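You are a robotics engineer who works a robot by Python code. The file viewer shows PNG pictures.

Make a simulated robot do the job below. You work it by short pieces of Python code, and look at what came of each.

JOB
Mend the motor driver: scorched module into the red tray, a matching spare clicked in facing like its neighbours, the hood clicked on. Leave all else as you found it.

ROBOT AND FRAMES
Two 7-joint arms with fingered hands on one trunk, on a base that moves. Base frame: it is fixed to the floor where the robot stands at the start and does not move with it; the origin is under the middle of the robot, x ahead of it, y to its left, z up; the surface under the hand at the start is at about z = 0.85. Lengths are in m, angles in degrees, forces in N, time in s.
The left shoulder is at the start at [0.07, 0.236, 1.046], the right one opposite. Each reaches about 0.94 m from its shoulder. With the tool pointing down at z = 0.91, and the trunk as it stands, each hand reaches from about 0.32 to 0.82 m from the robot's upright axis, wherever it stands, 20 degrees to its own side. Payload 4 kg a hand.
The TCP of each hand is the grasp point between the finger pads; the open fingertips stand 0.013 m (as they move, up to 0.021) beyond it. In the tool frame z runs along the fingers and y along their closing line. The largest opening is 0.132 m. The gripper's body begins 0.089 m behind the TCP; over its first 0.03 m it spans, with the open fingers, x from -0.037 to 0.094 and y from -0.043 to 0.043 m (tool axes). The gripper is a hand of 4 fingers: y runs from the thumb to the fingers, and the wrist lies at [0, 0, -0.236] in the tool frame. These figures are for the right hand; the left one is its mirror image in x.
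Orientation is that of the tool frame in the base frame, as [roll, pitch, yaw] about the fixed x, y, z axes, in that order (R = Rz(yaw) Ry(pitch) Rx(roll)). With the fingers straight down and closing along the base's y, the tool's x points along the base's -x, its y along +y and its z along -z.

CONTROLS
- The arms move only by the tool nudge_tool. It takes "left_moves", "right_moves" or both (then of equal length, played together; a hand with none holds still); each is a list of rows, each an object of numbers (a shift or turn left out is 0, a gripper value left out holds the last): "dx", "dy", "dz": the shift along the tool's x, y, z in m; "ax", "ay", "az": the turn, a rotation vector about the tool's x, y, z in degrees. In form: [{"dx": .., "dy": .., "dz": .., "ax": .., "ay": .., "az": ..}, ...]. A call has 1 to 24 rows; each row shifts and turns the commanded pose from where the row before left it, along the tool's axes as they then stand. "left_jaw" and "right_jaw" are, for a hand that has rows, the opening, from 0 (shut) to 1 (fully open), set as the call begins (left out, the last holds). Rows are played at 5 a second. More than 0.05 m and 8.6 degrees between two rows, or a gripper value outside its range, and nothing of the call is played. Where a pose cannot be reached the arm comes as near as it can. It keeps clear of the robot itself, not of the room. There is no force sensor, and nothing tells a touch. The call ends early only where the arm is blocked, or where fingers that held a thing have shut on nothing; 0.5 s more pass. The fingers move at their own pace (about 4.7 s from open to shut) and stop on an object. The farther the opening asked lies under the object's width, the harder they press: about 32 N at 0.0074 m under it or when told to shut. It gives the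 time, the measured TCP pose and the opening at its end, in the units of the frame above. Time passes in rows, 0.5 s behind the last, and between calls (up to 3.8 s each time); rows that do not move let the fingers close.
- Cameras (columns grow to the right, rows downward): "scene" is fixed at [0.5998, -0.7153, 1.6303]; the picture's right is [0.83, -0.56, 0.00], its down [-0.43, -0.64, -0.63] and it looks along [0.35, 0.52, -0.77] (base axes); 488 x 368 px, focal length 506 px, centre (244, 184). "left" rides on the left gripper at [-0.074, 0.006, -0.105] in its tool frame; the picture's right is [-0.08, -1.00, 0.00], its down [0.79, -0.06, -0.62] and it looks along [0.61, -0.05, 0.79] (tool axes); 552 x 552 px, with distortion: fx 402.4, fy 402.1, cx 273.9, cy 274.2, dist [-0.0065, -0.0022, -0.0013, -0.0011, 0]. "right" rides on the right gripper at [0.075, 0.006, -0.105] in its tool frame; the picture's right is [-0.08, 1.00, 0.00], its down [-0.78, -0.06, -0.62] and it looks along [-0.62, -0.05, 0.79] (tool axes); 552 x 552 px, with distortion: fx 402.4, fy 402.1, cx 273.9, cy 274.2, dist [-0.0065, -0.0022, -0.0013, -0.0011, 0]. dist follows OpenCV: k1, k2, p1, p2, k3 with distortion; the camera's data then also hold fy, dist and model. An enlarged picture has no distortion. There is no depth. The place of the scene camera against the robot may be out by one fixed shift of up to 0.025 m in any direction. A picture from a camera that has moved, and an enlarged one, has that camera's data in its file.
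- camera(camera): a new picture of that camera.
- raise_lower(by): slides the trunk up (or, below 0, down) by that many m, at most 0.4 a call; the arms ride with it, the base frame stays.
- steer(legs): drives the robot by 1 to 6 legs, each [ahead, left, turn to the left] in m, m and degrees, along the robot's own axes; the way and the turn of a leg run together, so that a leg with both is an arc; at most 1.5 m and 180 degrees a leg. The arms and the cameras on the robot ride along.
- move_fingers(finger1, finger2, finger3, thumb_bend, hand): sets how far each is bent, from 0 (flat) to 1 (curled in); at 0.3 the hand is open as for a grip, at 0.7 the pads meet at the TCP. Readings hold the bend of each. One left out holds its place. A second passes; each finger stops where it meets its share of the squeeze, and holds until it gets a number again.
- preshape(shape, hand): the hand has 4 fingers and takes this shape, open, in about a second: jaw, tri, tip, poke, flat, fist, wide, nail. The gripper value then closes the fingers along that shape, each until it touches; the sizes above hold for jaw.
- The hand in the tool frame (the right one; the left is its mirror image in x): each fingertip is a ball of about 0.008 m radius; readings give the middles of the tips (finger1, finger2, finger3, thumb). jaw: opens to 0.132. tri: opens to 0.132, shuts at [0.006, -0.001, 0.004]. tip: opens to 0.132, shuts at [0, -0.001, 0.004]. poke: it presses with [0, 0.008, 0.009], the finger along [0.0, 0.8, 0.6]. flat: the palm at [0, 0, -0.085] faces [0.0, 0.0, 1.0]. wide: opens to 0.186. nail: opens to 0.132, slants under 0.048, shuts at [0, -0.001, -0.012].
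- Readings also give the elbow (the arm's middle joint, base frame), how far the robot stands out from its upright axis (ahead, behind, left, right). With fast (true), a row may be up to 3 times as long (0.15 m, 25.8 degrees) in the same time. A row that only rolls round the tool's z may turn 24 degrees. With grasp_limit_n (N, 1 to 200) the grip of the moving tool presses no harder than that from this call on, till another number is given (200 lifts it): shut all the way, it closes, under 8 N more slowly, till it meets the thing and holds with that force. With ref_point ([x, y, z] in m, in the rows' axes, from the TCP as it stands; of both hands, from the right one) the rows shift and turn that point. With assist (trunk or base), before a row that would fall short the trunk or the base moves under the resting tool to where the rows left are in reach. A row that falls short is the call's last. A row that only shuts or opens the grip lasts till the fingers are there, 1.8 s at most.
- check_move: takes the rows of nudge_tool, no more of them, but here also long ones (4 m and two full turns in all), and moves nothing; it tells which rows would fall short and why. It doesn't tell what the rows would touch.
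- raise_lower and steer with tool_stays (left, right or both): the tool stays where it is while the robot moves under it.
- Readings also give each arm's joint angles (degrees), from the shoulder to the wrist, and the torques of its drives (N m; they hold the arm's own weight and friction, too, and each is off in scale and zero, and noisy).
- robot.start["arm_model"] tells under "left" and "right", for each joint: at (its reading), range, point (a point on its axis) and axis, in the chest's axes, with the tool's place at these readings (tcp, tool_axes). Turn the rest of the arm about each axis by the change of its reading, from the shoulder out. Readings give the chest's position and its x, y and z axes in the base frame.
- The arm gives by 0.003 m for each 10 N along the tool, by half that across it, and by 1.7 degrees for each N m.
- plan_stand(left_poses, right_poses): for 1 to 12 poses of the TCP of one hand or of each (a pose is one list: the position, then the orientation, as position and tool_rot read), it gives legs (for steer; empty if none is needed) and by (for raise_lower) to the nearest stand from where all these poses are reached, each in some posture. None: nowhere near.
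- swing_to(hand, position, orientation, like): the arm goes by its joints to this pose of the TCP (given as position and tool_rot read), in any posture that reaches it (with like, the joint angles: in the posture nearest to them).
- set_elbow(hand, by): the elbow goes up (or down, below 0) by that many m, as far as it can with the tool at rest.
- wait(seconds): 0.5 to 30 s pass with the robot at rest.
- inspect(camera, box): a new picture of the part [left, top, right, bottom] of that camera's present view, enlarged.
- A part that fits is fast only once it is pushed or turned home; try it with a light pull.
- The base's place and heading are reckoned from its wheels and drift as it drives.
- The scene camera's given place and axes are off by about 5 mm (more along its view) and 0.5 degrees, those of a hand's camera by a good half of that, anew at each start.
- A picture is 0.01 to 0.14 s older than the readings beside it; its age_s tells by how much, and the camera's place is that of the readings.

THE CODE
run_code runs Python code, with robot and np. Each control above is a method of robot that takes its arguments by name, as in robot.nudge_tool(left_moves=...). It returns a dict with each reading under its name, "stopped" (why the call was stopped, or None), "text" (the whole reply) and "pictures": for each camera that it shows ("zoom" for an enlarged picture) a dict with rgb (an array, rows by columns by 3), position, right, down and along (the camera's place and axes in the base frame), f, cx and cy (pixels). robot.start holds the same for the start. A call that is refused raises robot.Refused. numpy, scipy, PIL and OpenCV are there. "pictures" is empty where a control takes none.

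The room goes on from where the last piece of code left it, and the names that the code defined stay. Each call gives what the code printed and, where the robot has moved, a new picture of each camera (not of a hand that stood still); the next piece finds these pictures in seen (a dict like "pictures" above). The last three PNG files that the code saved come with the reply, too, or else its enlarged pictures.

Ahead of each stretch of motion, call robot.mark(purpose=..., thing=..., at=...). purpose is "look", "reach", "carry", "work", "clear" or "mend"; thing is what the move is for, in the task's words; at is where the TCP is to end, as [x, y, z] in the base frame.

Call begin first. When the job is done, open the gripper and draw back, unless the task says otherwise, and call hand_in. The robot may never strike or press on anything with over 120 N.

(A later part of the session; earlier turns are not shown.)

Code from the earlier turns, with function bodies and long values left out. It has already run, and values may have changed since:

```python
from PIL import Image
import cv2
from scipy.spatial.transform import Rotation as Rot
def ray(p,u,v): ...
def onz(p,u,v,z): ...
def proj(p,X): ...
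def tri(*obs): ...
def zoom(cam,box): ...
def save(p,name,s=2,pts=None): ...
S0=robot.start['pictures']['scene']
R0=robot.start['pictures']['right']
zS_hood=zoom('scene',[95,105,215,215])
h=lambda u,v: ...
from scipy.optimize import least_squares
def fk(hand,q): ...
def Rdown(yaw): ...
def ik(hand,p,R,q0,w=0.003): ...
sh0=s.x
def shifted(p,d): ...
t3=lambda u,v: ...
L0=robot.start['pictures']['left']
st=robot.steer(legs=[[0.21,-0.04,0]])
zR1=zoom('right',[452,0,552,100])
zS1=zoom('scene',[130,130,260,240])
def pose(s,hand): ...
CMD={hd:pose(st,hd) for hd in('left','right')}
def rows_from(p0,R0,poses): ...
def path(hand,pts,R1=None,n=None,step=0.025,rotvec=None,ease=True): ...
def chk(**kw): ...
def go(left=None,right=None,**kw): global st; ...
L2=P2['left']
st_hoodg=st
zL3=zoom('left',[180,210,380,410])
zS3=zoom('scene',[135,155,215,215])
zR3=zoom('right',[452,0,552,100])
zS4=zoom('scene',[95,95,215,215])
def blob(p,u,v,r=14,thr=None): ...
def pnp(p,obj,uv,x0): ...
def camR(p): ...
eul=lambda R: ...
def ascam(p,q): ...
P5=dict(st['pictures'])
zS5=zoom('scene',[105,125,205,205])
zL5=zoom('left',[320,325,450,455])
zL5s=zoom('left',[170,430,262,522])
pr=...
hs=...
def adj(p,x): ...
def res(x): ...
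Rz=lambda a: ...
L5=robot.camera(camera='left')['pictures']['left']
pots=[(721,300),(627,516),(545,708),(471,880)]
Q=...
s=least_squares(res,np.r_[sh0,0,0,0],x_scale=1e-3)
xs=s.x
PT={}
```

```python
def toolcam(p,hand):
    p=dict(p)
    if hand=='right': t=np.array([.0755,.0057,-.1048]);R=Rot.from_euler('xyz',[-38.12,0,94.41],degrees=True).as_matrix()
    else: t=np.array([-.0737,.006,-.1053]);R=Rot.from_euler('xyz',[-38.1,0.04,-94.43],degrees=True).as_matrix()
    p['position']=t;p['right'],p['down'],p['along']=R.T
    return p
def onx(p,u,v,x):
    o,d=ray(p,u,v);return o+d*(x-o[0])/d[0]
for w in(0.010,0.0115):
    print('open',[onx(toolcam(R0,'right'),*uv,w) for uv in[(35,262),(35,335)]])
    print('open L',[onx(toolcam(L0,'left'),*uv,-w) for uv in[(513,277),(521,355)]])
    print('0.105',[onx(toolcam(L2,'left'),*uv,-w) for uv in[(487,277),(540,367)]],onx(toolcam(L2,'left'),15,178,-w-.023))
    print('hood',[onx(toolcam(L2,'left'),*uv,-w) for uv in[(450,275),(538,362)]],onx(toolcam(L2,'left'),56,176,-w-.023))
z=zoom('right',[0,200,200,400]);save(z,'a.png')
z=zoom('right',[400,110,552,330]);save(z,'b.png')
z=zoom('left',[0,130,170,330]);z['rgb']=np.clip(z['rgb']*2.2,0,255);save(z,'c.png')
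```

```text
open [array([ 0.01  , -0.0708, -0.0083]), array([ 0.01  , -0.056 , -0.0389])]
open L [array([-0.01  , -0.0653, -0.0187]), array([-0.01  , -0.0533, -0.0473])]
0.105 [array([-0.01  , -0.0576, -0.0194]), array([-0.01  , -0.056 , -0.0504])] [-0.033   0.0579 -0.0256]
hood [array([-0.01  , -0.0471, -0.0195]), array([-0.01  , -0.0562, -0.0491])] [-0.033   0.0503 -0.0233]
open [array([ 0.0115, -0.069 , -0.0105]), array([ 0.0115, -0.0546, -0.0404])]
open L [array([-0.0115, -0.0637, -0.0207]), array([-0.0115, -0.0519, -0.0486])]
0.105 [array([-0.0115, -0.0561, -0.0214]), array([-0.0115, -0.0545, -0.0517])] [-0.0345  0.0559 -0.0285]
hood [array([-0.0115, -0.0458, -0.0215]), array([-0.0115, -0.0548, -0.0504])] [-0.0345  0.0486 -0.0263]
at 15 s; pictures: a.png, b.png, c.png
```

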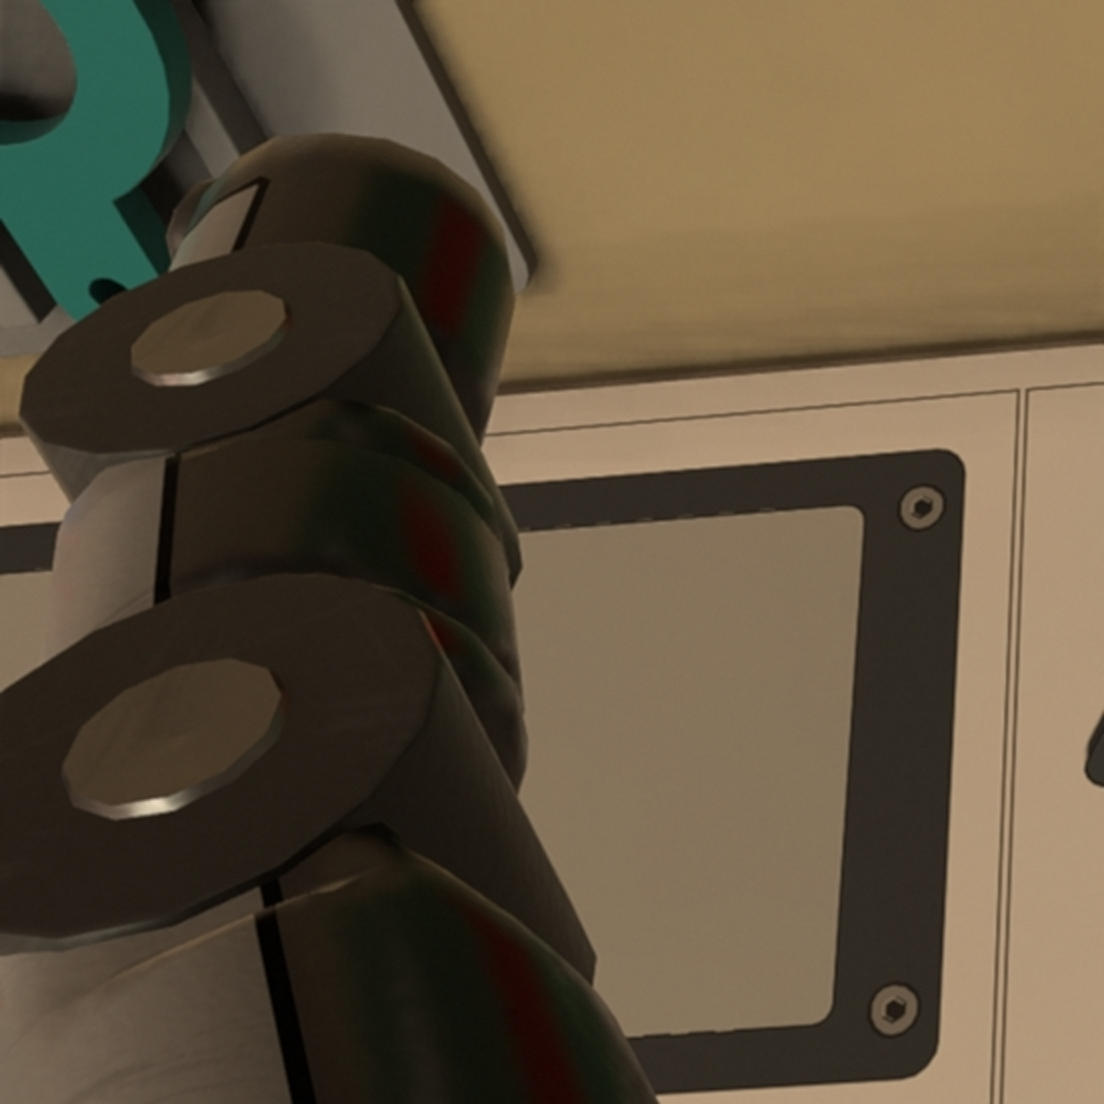

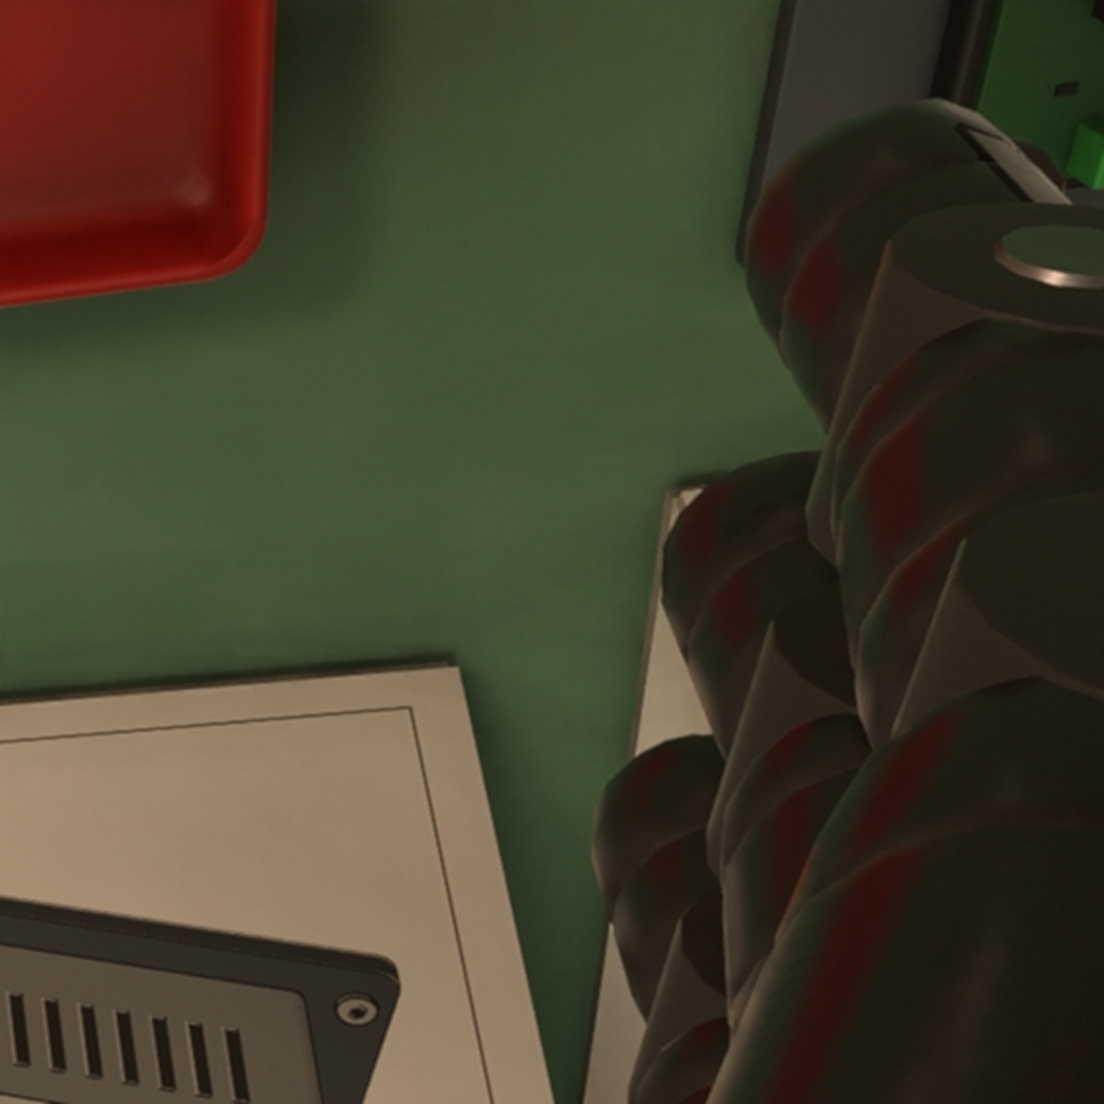

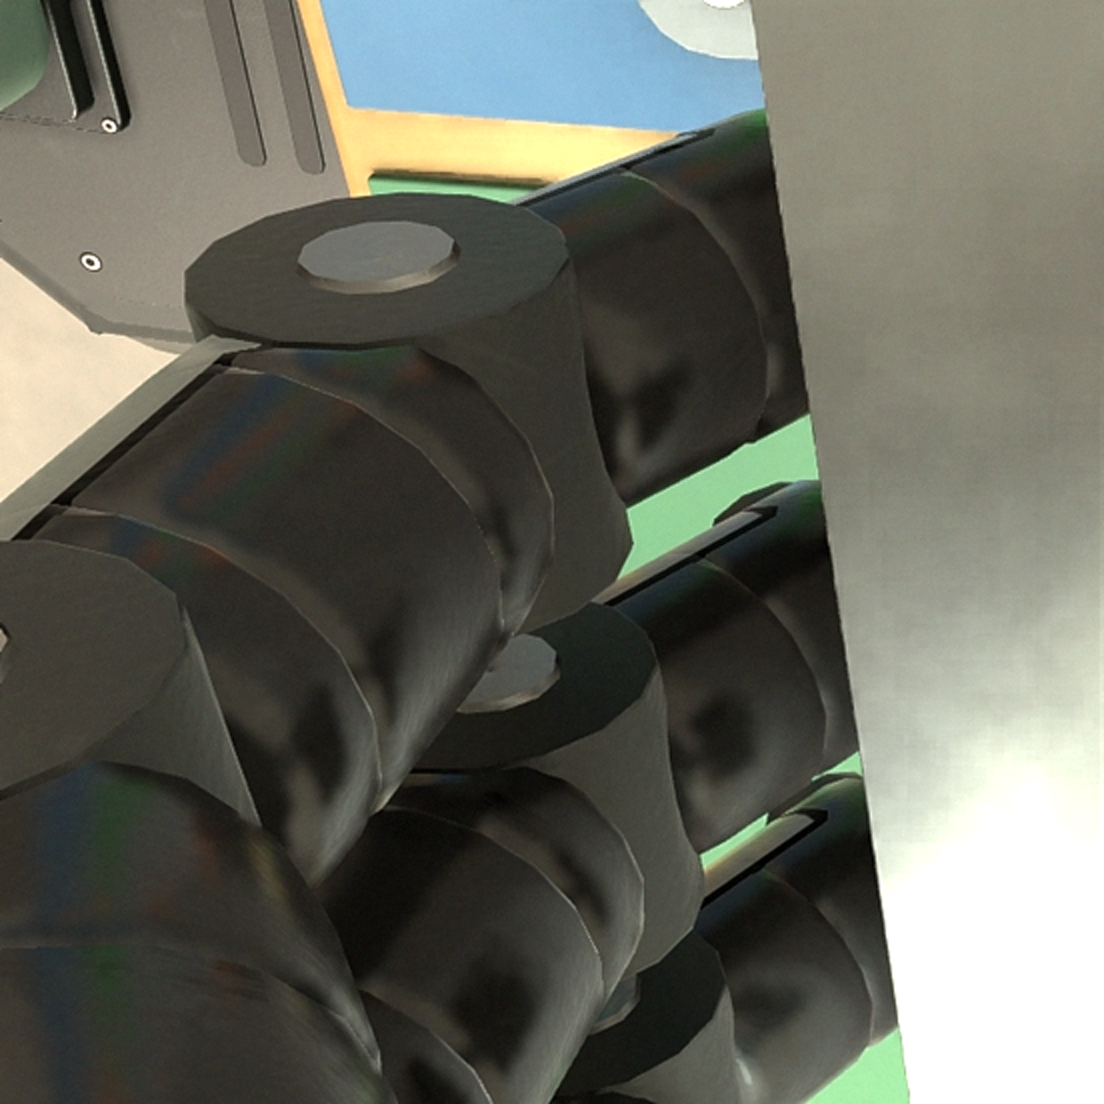

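```python
zT=zoom('scene',[200,180,281,241]);save(zT,'a.png')
p,R=pose(st,'right');tp=p+R@np.array(st['right_fingertips'][3])
zz=adj(zT,xs);print(zT['f'],(tp-zz['position'])@zz['along'],2*proj(zz,tp))
z=zoom('scene',[140,125,221,186]);z['rgb']=np.clip(z['rgb']*1.8,0,255);save(z,'b.png')
tp=p+R@np.array(st['right_fingertips'][0]);zz=adj(z,xs);print(z['f'],(tp-zz['position'])@zz['along'],2*proj(zz,tp))
```

```text
3045.7 0.7187620513300096 [460.7179 470.1384]
3045.7 0.7892361702365686 [403.7259 430.597 ]
at 15 s; pictures: a.png, b.png
```

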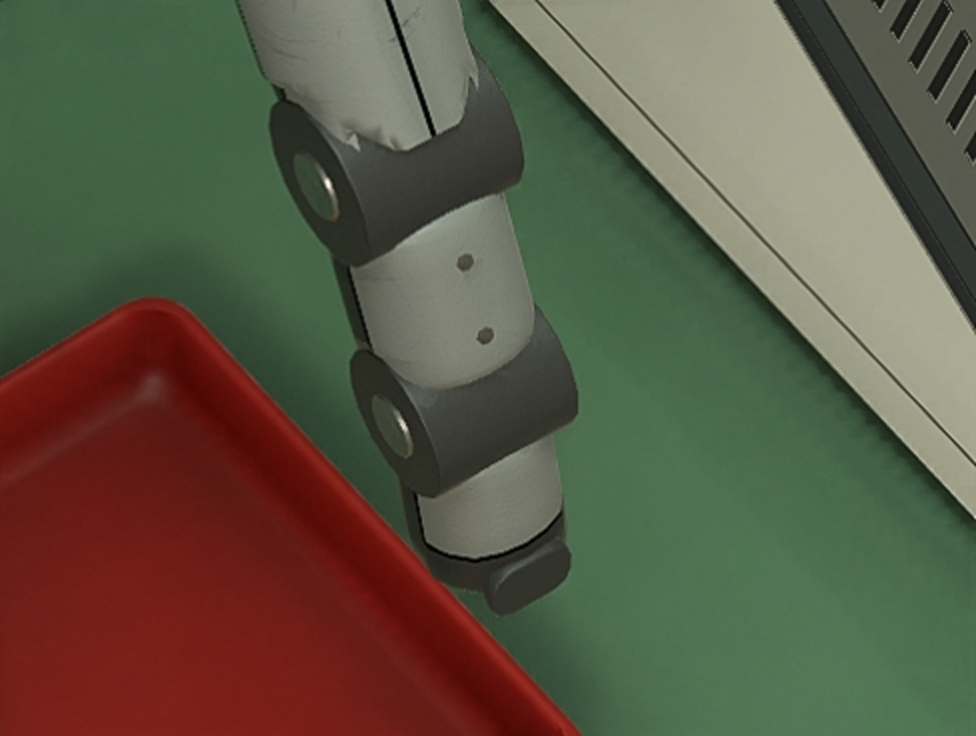

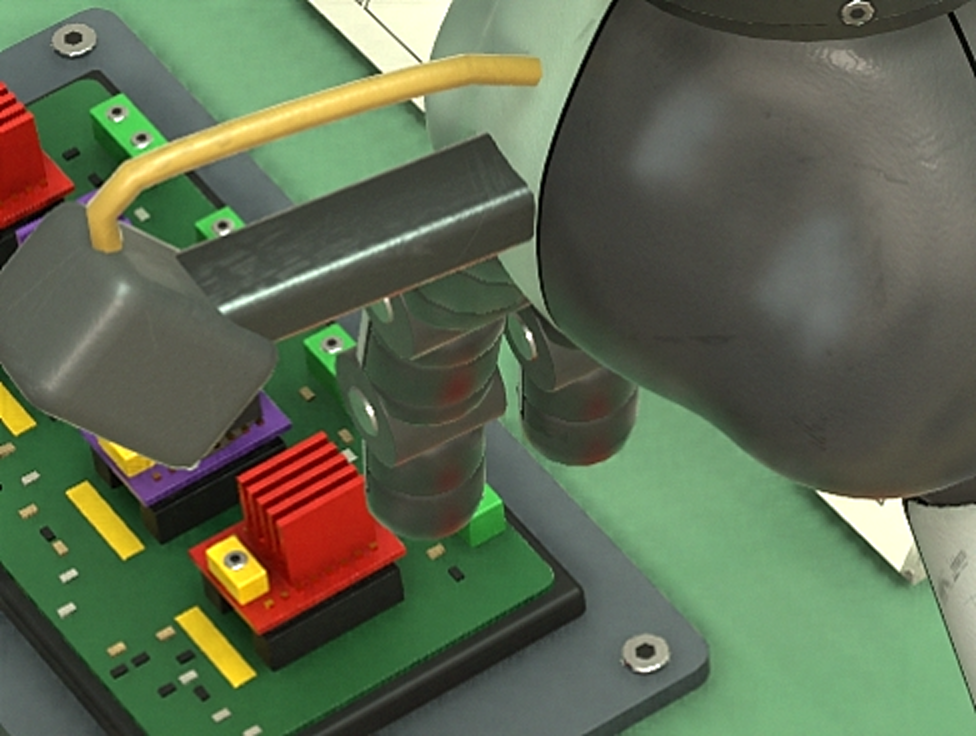

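```python
robot.mark(purpose='reach',thing='scorched module',at=[0.821,-0.063,0.886])
st=robot.preshape(shape='tip',hand='right')
ps=path('right',[[0.82,-0.10,1.0],[0.821,-0.062,0.94]],Rdown(184.4),n=17)
go(right=ps,right_jaw=0.017/0.132);
```

```text
right cmd [ 0.821 -0.062  0.94 ] [-180.     0.  -175.6]
   position [0.8198, -0.0635, 0.9392]
   tool_rot [-180.0, -0.2, -175.7]
   opening 0.0185
   bend [0.02, 0.65, 0.02, 0.64]
   fingertips [[0.0229, 0.1015, -0.0118], [0.0001, 0.0174, 0.0052], [-0.0231, 0.1011, -0.0116], [0.0002, -0.0185, 0.0033]]
   joint angles [130.6, -3.4, -130.3, 65.4, -70.1, 53.9, 59.3]
   joint torques [21.11, 4.48, 4.17, -5.82, 0.09, 0.04, -0.11]
stopped None clock 20.6 chest [0.2131, -0.0389, 1.0456]
["right joints allow a turn about the tool's z of: [120.0, -250.0]"]
at 21 s; pictures: scene, right
```

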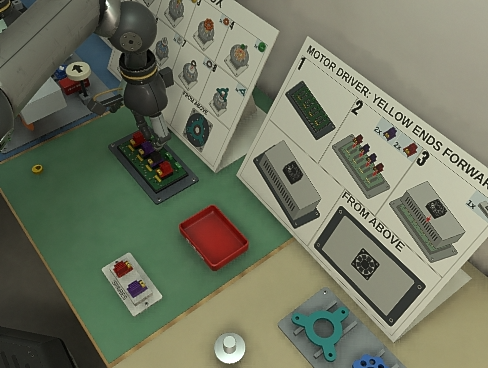

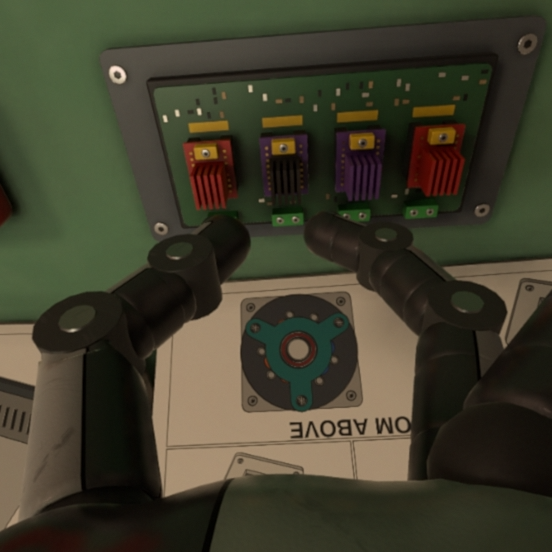

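```python
P6=dict(seen);st6=st;R6=P6['right']
zR6=zoom('right',[150,80,430,360]);zS6=zoom('scene',[115,115,196,176]);L6=robot.camera(camera='left')['pictures']['left']
zL6=zoom('left',[340,370,460,490])
def bright(p,g=1.8):
    p=dict(p);p['rgb']=(255*(p['rgb']/255.)**(1/g));return p
save(bright(zR6,1.5),'a.png');save(bright(zS6,1.4),'b.png');save(bright(zL6,1.5),'c.png')
```

```text
at 21 s; pictures: a.png, b.png, c.png
```

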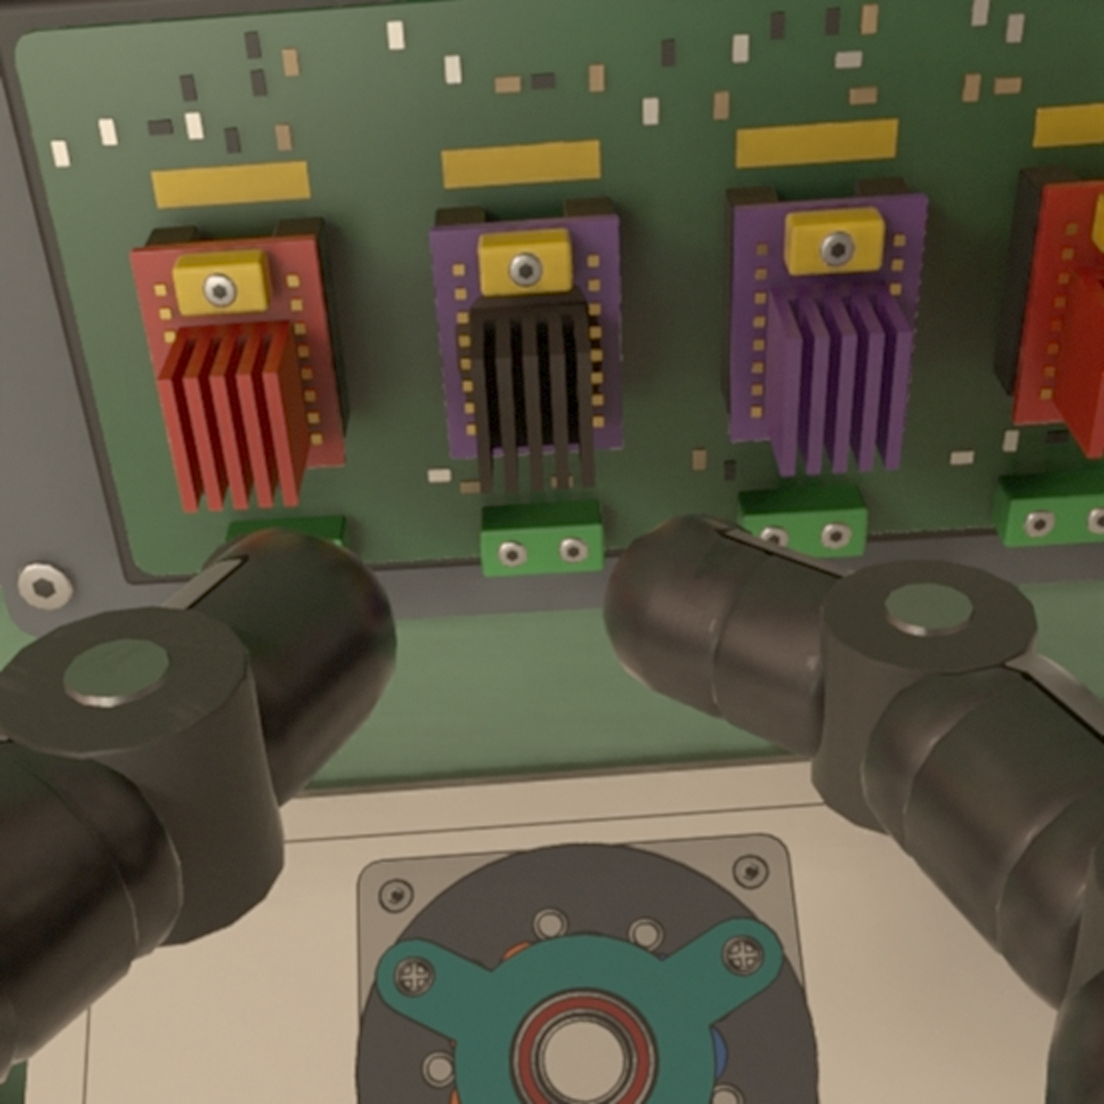

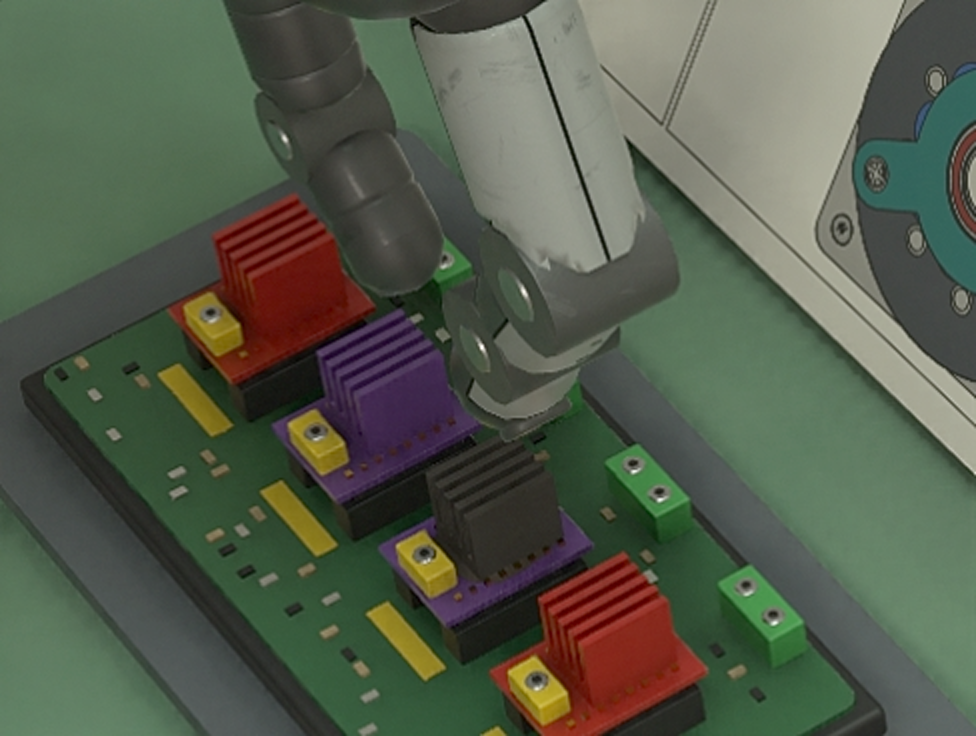

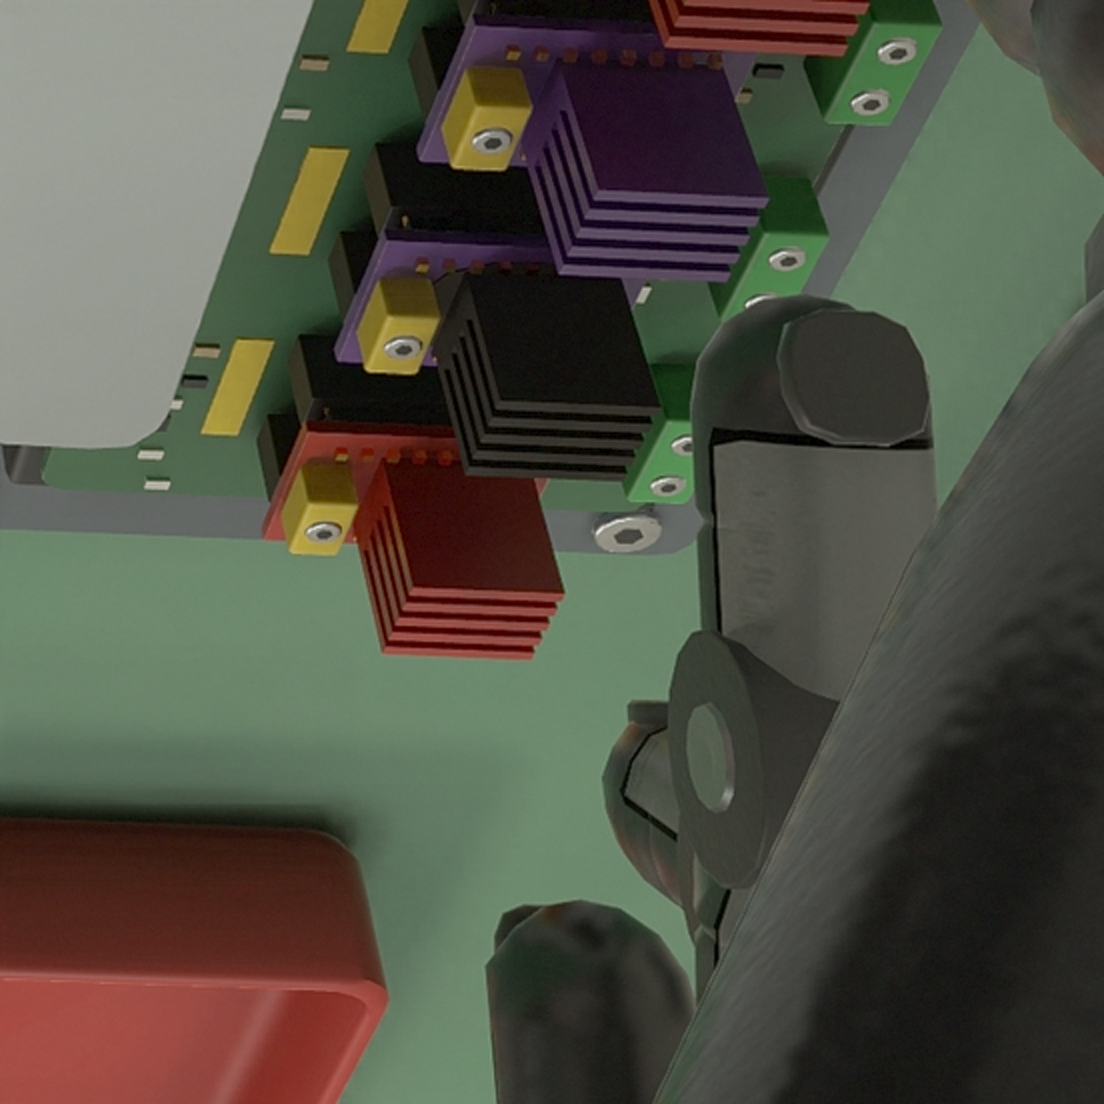

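```python
# driver frame D: origin on the scorched module's trimmer screw, x toward the back, y along the row, z up
O=PT['pot4']+(PT['pot1']-PT['pot4'])/3;RD=Rz(4.4)
def toD(p):
    p=dict(p);p['position']=RD.T@(p['position']-O)
    for k in('right','down','along'):p[k]=RD.T@p[k]
    return p
def setcam(p,x):
    p=dict(p);p['position']=np.array(x[:3]);R=Rot.from_rotvec(x[3:6]).as_matrix();p['right'],p['down'],p['along']=R.T;return p
def getcam(p): return np.r_[p['position'],Rot.from_matrix(camR(p)).as_rotvec()]
def B(p,u,v,r=7): return blob(p,*h(u,v),r=r)[:2]
obs=[]  # cam id, picture, name, uv
for n,uv in dict(sA=(521,680),sB=(843,497),sC=(406,30),sD=(99,183),p1=(280,147),p4=(530,426)).items():obs.append(('S',zS5,n,h(*uv)))
for n,uv in dict(p1=(210,314),p2=(315,431),p3=(424,553),p4=(536,680),t3a=(632,464),t3b=(658,492),t4a=(745,586),t4b=(772,616),hT1=(477,352),hT2=(513,294),hF1=(279,139)).items():obs.append(('S',zS6,n,h(*uv)))
for n,uv in dict(sA=(134,856),sB=(753,881),p1=(721,300),p2=(627,516),p3=(545,708),p4=(471,880),t2a=(1004,433),t2b=(980,481),t3a=(902,625),t3b=(879,668),t4a=(811,798),t4b=(790,836)).items():obs.append(('L5',zL5,n,h(*uv)))
for n,uv in dict(sB=(628,536),p2=(492,143),p3=(403,349),p4=(323,532),t2a=(897,52),t2b=(870,103),t3a=(787,260),t4b=(668,486)).items():obs.append(('L6',zL6,n,h(*uv)))
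for n,uv in dict(sB=(44,587),p2=(838,249),p3=(525,270),p4=(219,290),t3a=(573,551),t3b=(512,554),t2a=(835,536),t1b=(1039,523),hT1=(116,670),hF1=(929,607)).items():obs.append(('R6',zR6,n,h(*uv)))
for n,uv in dict(sA=(117.5,74.5),sD=(528,43.5),sC=(482.5,210.5),p1=(443,136.5),hT2=(77,317)).items():obs.append(('R6',R6,n,uv))
CAM={'S':getcam(toD(adj(zS5,xs))),'L5':getcam(toD(zL5)),'L6':getcam(toD(zL6)),'R6':getcam(toD(zR6))}
names=sorted({o[2] for o in obs})
D={n:tri(*[(setcam(p,CAM[c]),*uv) for c,p,m,uv in obs if m==n])[0] for n in names}
def bundle(obs,CAM,D):
    cs=list(CAM);ns=list(D)
    def un(x): return {c:x[6*i:6*i+6] for i,c in enumerate(cs)},{n:x[6*len(cs)+3*i:6*len(cs)+3*i+3] for i,n in enumerate(ns)}
    def f(x):
        C,P=un(x);o=[(proj(setcam(p,C[c]),P[n])-uv)/0.4 for c,p,n,uv in obs]
        for i,n in enumerate(('p1','p2','p3','p4')):o.append((P[n]-[0,0.034*(2-i),0])/5e-5)
        o.append(np.array([P['sA'][2]-P['sB'][2],P['sD'][2]-P['sC'][2],P['sA'][2]-P['sD'][2],P['sA'][1]-P['sB'][1],P['sA'][0]-P['sD'][0],P['sC'][1]-P['sD'][1],P['sB'][0]-P['sC'][0]])/3e-5)
        return np.concatenate(o)
    s=least_squares(f,np.concatenate(list(CAM.values())+list(D.values())),x_scale=1e-3);print('rms',np.sqrt(np.mean(s.fun**2)),np.abs(s.fun).max())
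    return un(s.x)
CAM,D=bundle(obs,CAM,D)
for n in D:print(n,np.round(1000*D[n],2))
for c,p in(('L5',zL5),('L6',zL6),('R6',zR6)):
    g=getcam(toD(p));print(c,1000*(CAM[c][:3]-g[:3]),np.degrees((Rot.from_rotvec(CAM[c][3:])*Rot.from_rotvec(g[3:]).inv()).as_rotvec()))
def ballfit(p,pts):
    ds=np.array([ray(p,*h(*uv))[1] for uv in pts]);a=np.linalg.lstsq(ds,np.ones(len(ds)),rcond=None)[0];c=1/np.linalg.norm(a)
    return a*c,np.sqrt(1-c*c)
cR=setcam(zR6,CAM['R6'])
for nm,pts,r in(('thumb',[(250,539),(280,529),(320,535),(360,560),(385,595),(396,640)],.0091),('finger',[(700,514),(660,525),(625,552),(604,600),(612,640),(640,680)],.0078)):
    a,s_=ballfit(cR,pts);print(nm,1000*(cR['position']+a*r/s_),r/s_,2*proj(cR,cR['position']+a))
print('finger tri',tri((cR,*h(700,608)),(setcam(zS6,CAM['S']),*h(393,243))))
print('tcp reading in D',1000*RD.T@(pose(st6,'right')[0]-O),1000*RD.T@(CMD['right'][0]-O))
```

```text
rms 0.48325302064053943 2.433851161245286
hF1 [ 2.75 29.84 68.39]
hT1 [  1.57 -31.58  72.56]
hT2 [  0.22 -50.52 101.25]
p1 [-0.03 67.99 -0.01]
p2 [ 0.   34.01  0.02]
p3 [0.02 0.   0.01]
p4 [  0.   -34.    -0.01]
sA [-29.23 -72.   -24.41]
sB [ 50.84 -72.01 -24.41]
sC [ 50.84 106.05 -24.41]
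sD [-29.23 106.05 -24.41]
t1b [-5061.5  -2955.11  8798.96]
t2a [41.4  37.9  -9.82]
t2b [11.16 81.16 30.1 ]
t3a [41.31  4.05 -9.71]
t3b [41.24 -3.94 -9.63]
t4a [ 41.34 -29.95  -9.69]
t4b [ 41.32 -38.01  -9.75]
L5 [-1.2971  0.3735  0.193 ] [ 0.0416 -0.2174  0.0363]
L6 [-0.5611  0.1849  1.0177] [-0.0826 -0.2133  0.0566]
R6 [-0.5132 -5.5435  4.771 ] [-0.3364  0.121   0.4601]
thumb [  9.9698 -21.4576  56.282 ] 0.13795926883643908 [288.8755 636.783 ]
finger [ 9.4897 13.5957 55.9717] 0.13644536881452635 [696.7799 607.2653]
finger tri (array([0.0114, 0.0141, 0.0529]), [3.687372537733641e-05, 3.6873725377322726e-05])
tcp reading in D [12.8129  1.131  61.0061] [14.1244  2.5346 61.8061]
at 21 s; pictures: none, as the robot has not moved
```

```python
obs=[o for o in obs if o[2] not in('t1b','t2b')];D.pop('t1b');D.pop('t2b')
CAM,D=bundle(obs,CAM,D)
zR6b=zoom('right',[240,120,332,212]);zL6b=zoom('left',[355,360,447,452])
def box(x0,x1,y0,y1,z0,z1):
    V=np.array([[x,y,z] for x in(x0,x1) for y in(y0,y1) for z in(z0,z1)])/1000
    return [(V[i],V[j]) for i in range(8) for j in range(i) if bin(i^j).count('1')==1]
def draw(p,name,edges=(),pts=(),s=2,g=1.5,crop=None):
    im=np.ascontiguousarray(bright(p,g)['rgb']).astype(np.uint8);o=np.zeros(2)
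    if crop: im=im[crop[1]:crop[3],crop[0]:crop[2]];o=np.array(crop[:2])
    im=cv2.resize(im,None,fx=s,fy=s,interpolation=cv2.INTER_CUBIC)
    q=lambda X:tuple(int(round(16*((c+.5)*s-.5))) for c in proj(p,X)-o)
    for a,b in edges:cv2.line(im,q(a),q(b),(0,255,255),1,cv2.LINE_AA,4)
    for X in pts:cv2.circle(im,q(X),24,(0,255,255),-1,cv2.LINE_AA,4)
    Image.fromarray(im).save(name)
MOD=box(5.9,21.9,-6.3,6.3,-5.3,10)+box(-3.1,24.9,-10.5,10.5,-6.9,-5.3)+box(-2.5,2.5,-5,5,-5.3,-0.7)
V=[a for e in MOD for a in e]
draw(setcam(zR6b,CAM['R6']),'a.png',pts=V);draw(setcam(zL6b,CAM['L6']),'b.png',pts=V);draw(setcam(zS6,CAM['S']),'c.png',pts=V,s=6,crop=[165,200,325,345])
```

```text
rms 0.49181858665318273 2.424774869682409
at 21 s; pictures: a.png, b.png, c.png
```

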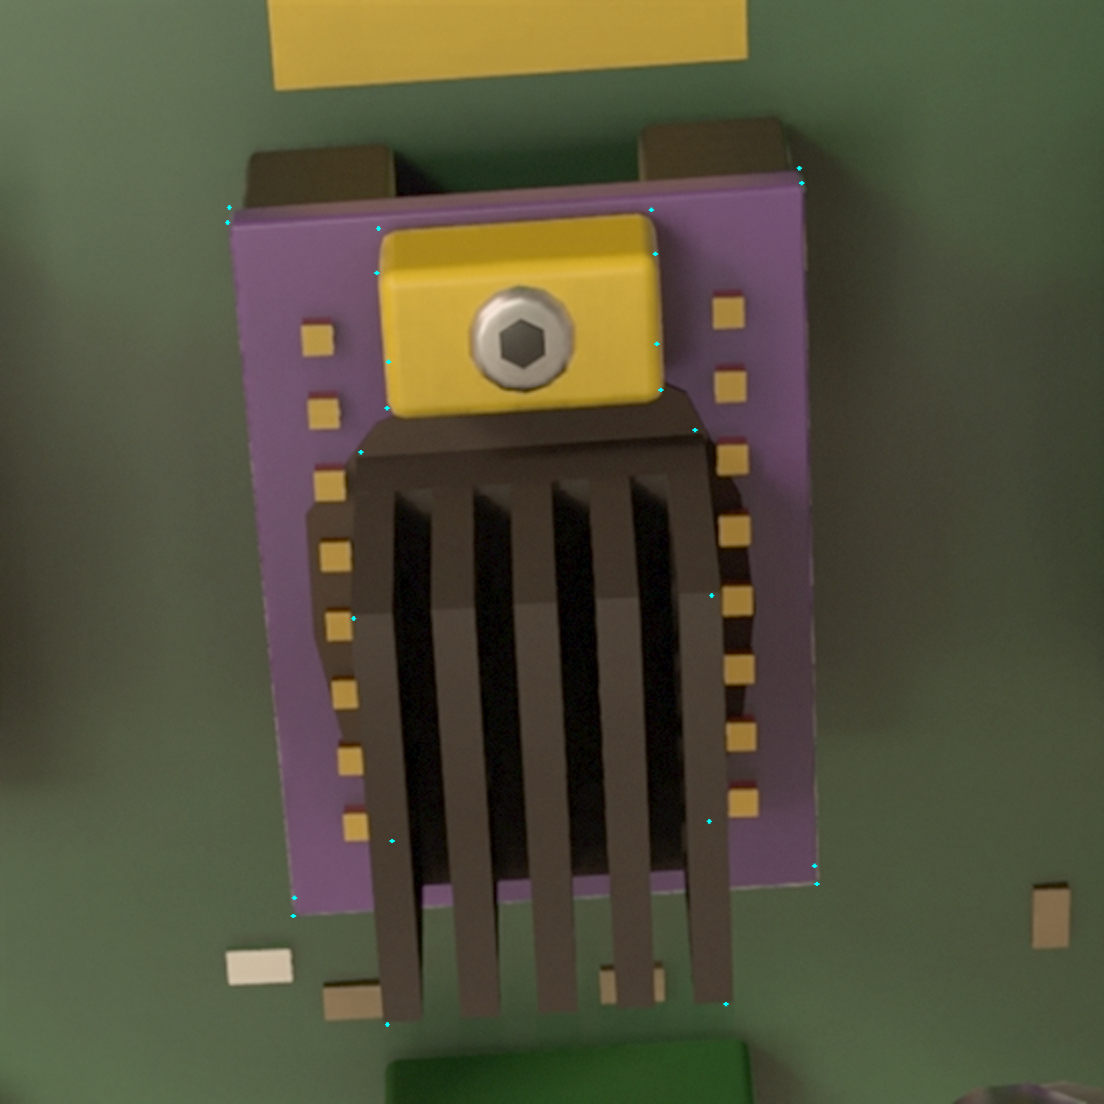

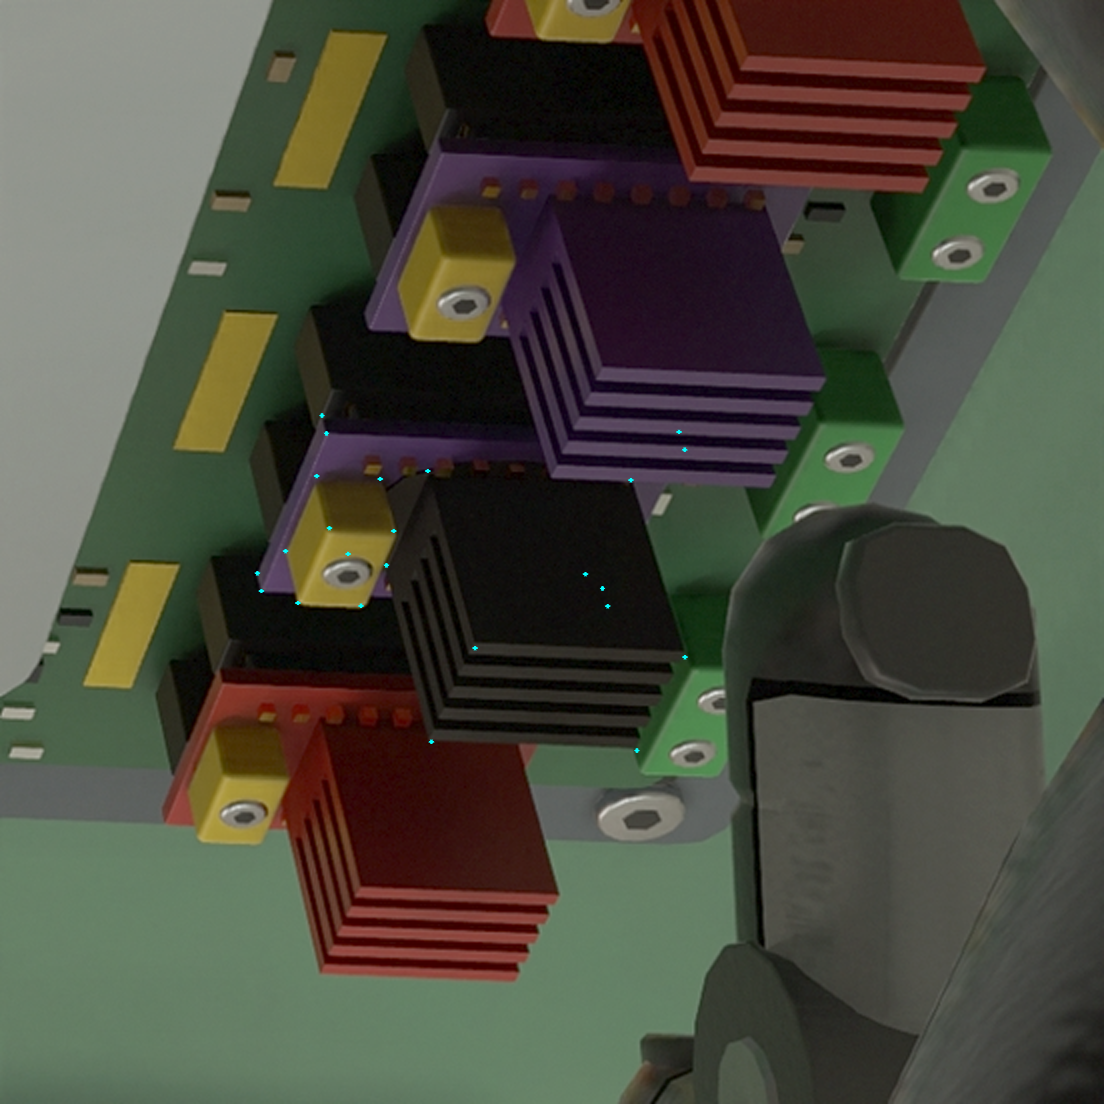

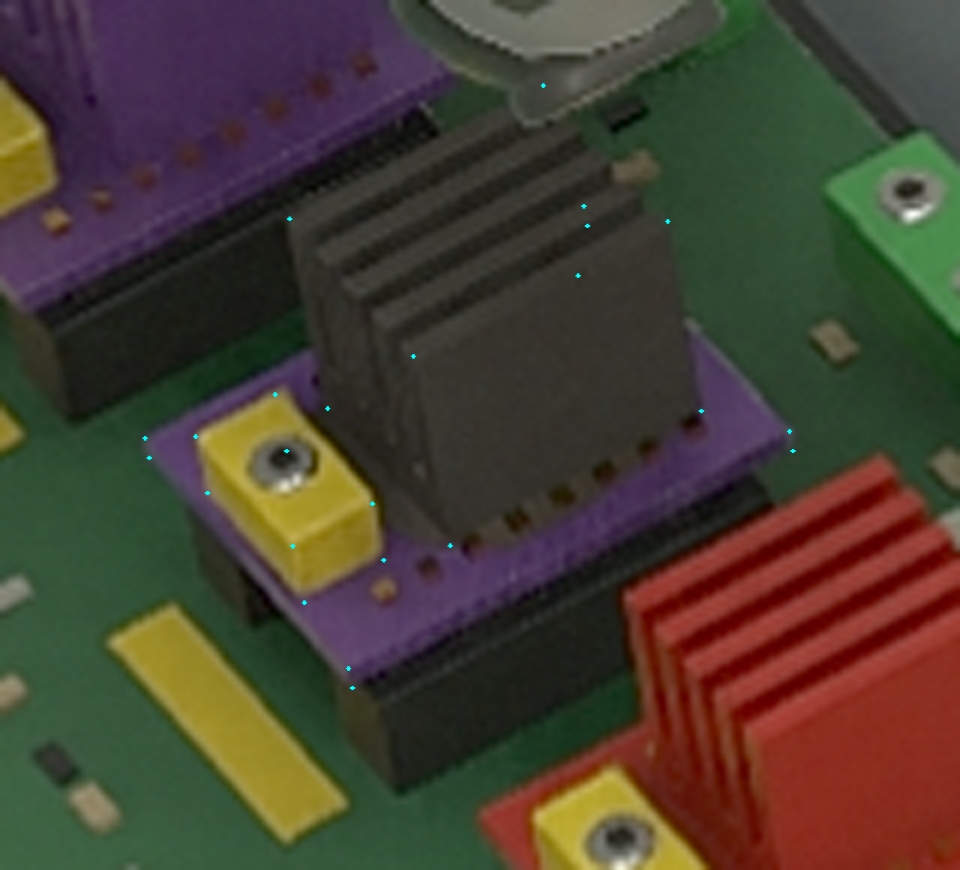

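```python
MOD=box(6,22,-6.5,6.5,-5.5,9.6)+box(-3,25,-10.5,10.5,-7.1,-5.5)+box(-2.5,2.5,-5,5,-5.5,-0.6);V=[a for e in MOD for a in e]
W=lambda *d:O+RD@(np.array(d,float)/1000)
inD=lambda p:np.round(1000*RD.T@(np.array(p)-O),2)
ps=path('right',[W(16.7,5.8,33)],Rdown(-85.6),n=11,ease=True)
go(right=ps,right_jaw=0.023/0.132)
st7=st
zR7=zoom('right',[130,110,430,410]);zS7=zoom('scene',[115,125,196,186]);zL7=zoom('left',[320,345,450,475])
save(bright(zR7,1.5),'a.png');save(bright(zS7,1.4),'b.png');save(bright(zL7,1.5),'c.png')
```

```text
right cmd [ 0.8233 -0.0585  0.9112] [180.    0.  -85.6]
   position [0.8207, -0.0592, 0.9095]
   tool_rot [-179.7, -0.1, -85.5]
   opening 0.0238
   bend [0.02, 0.63, 0.02, 0.63]
   fingertips [[0.0229, 0.1015, -0.0118], [0.0, 0.0203, 0.0053], [-0.0231, 0.1011, -0.0116], [0.0002, -0.0218, 0.003]]
   joint angles [130.1, -2.9, -132.6, 69.7, -62.1, 51.8, -24.1]
   joint torques [21.17, 3.96, 3.95, -5.78, 0.14, -0.01, -0.09]
stopped None clock 23.2 chest [0.2143, -0.0386, 1.0454]
["right joints allow a turn about the tool's z of: [210.0, -160.0]"]
at 23 s; pictures: scene, right, a.png, b.png, c.png
```

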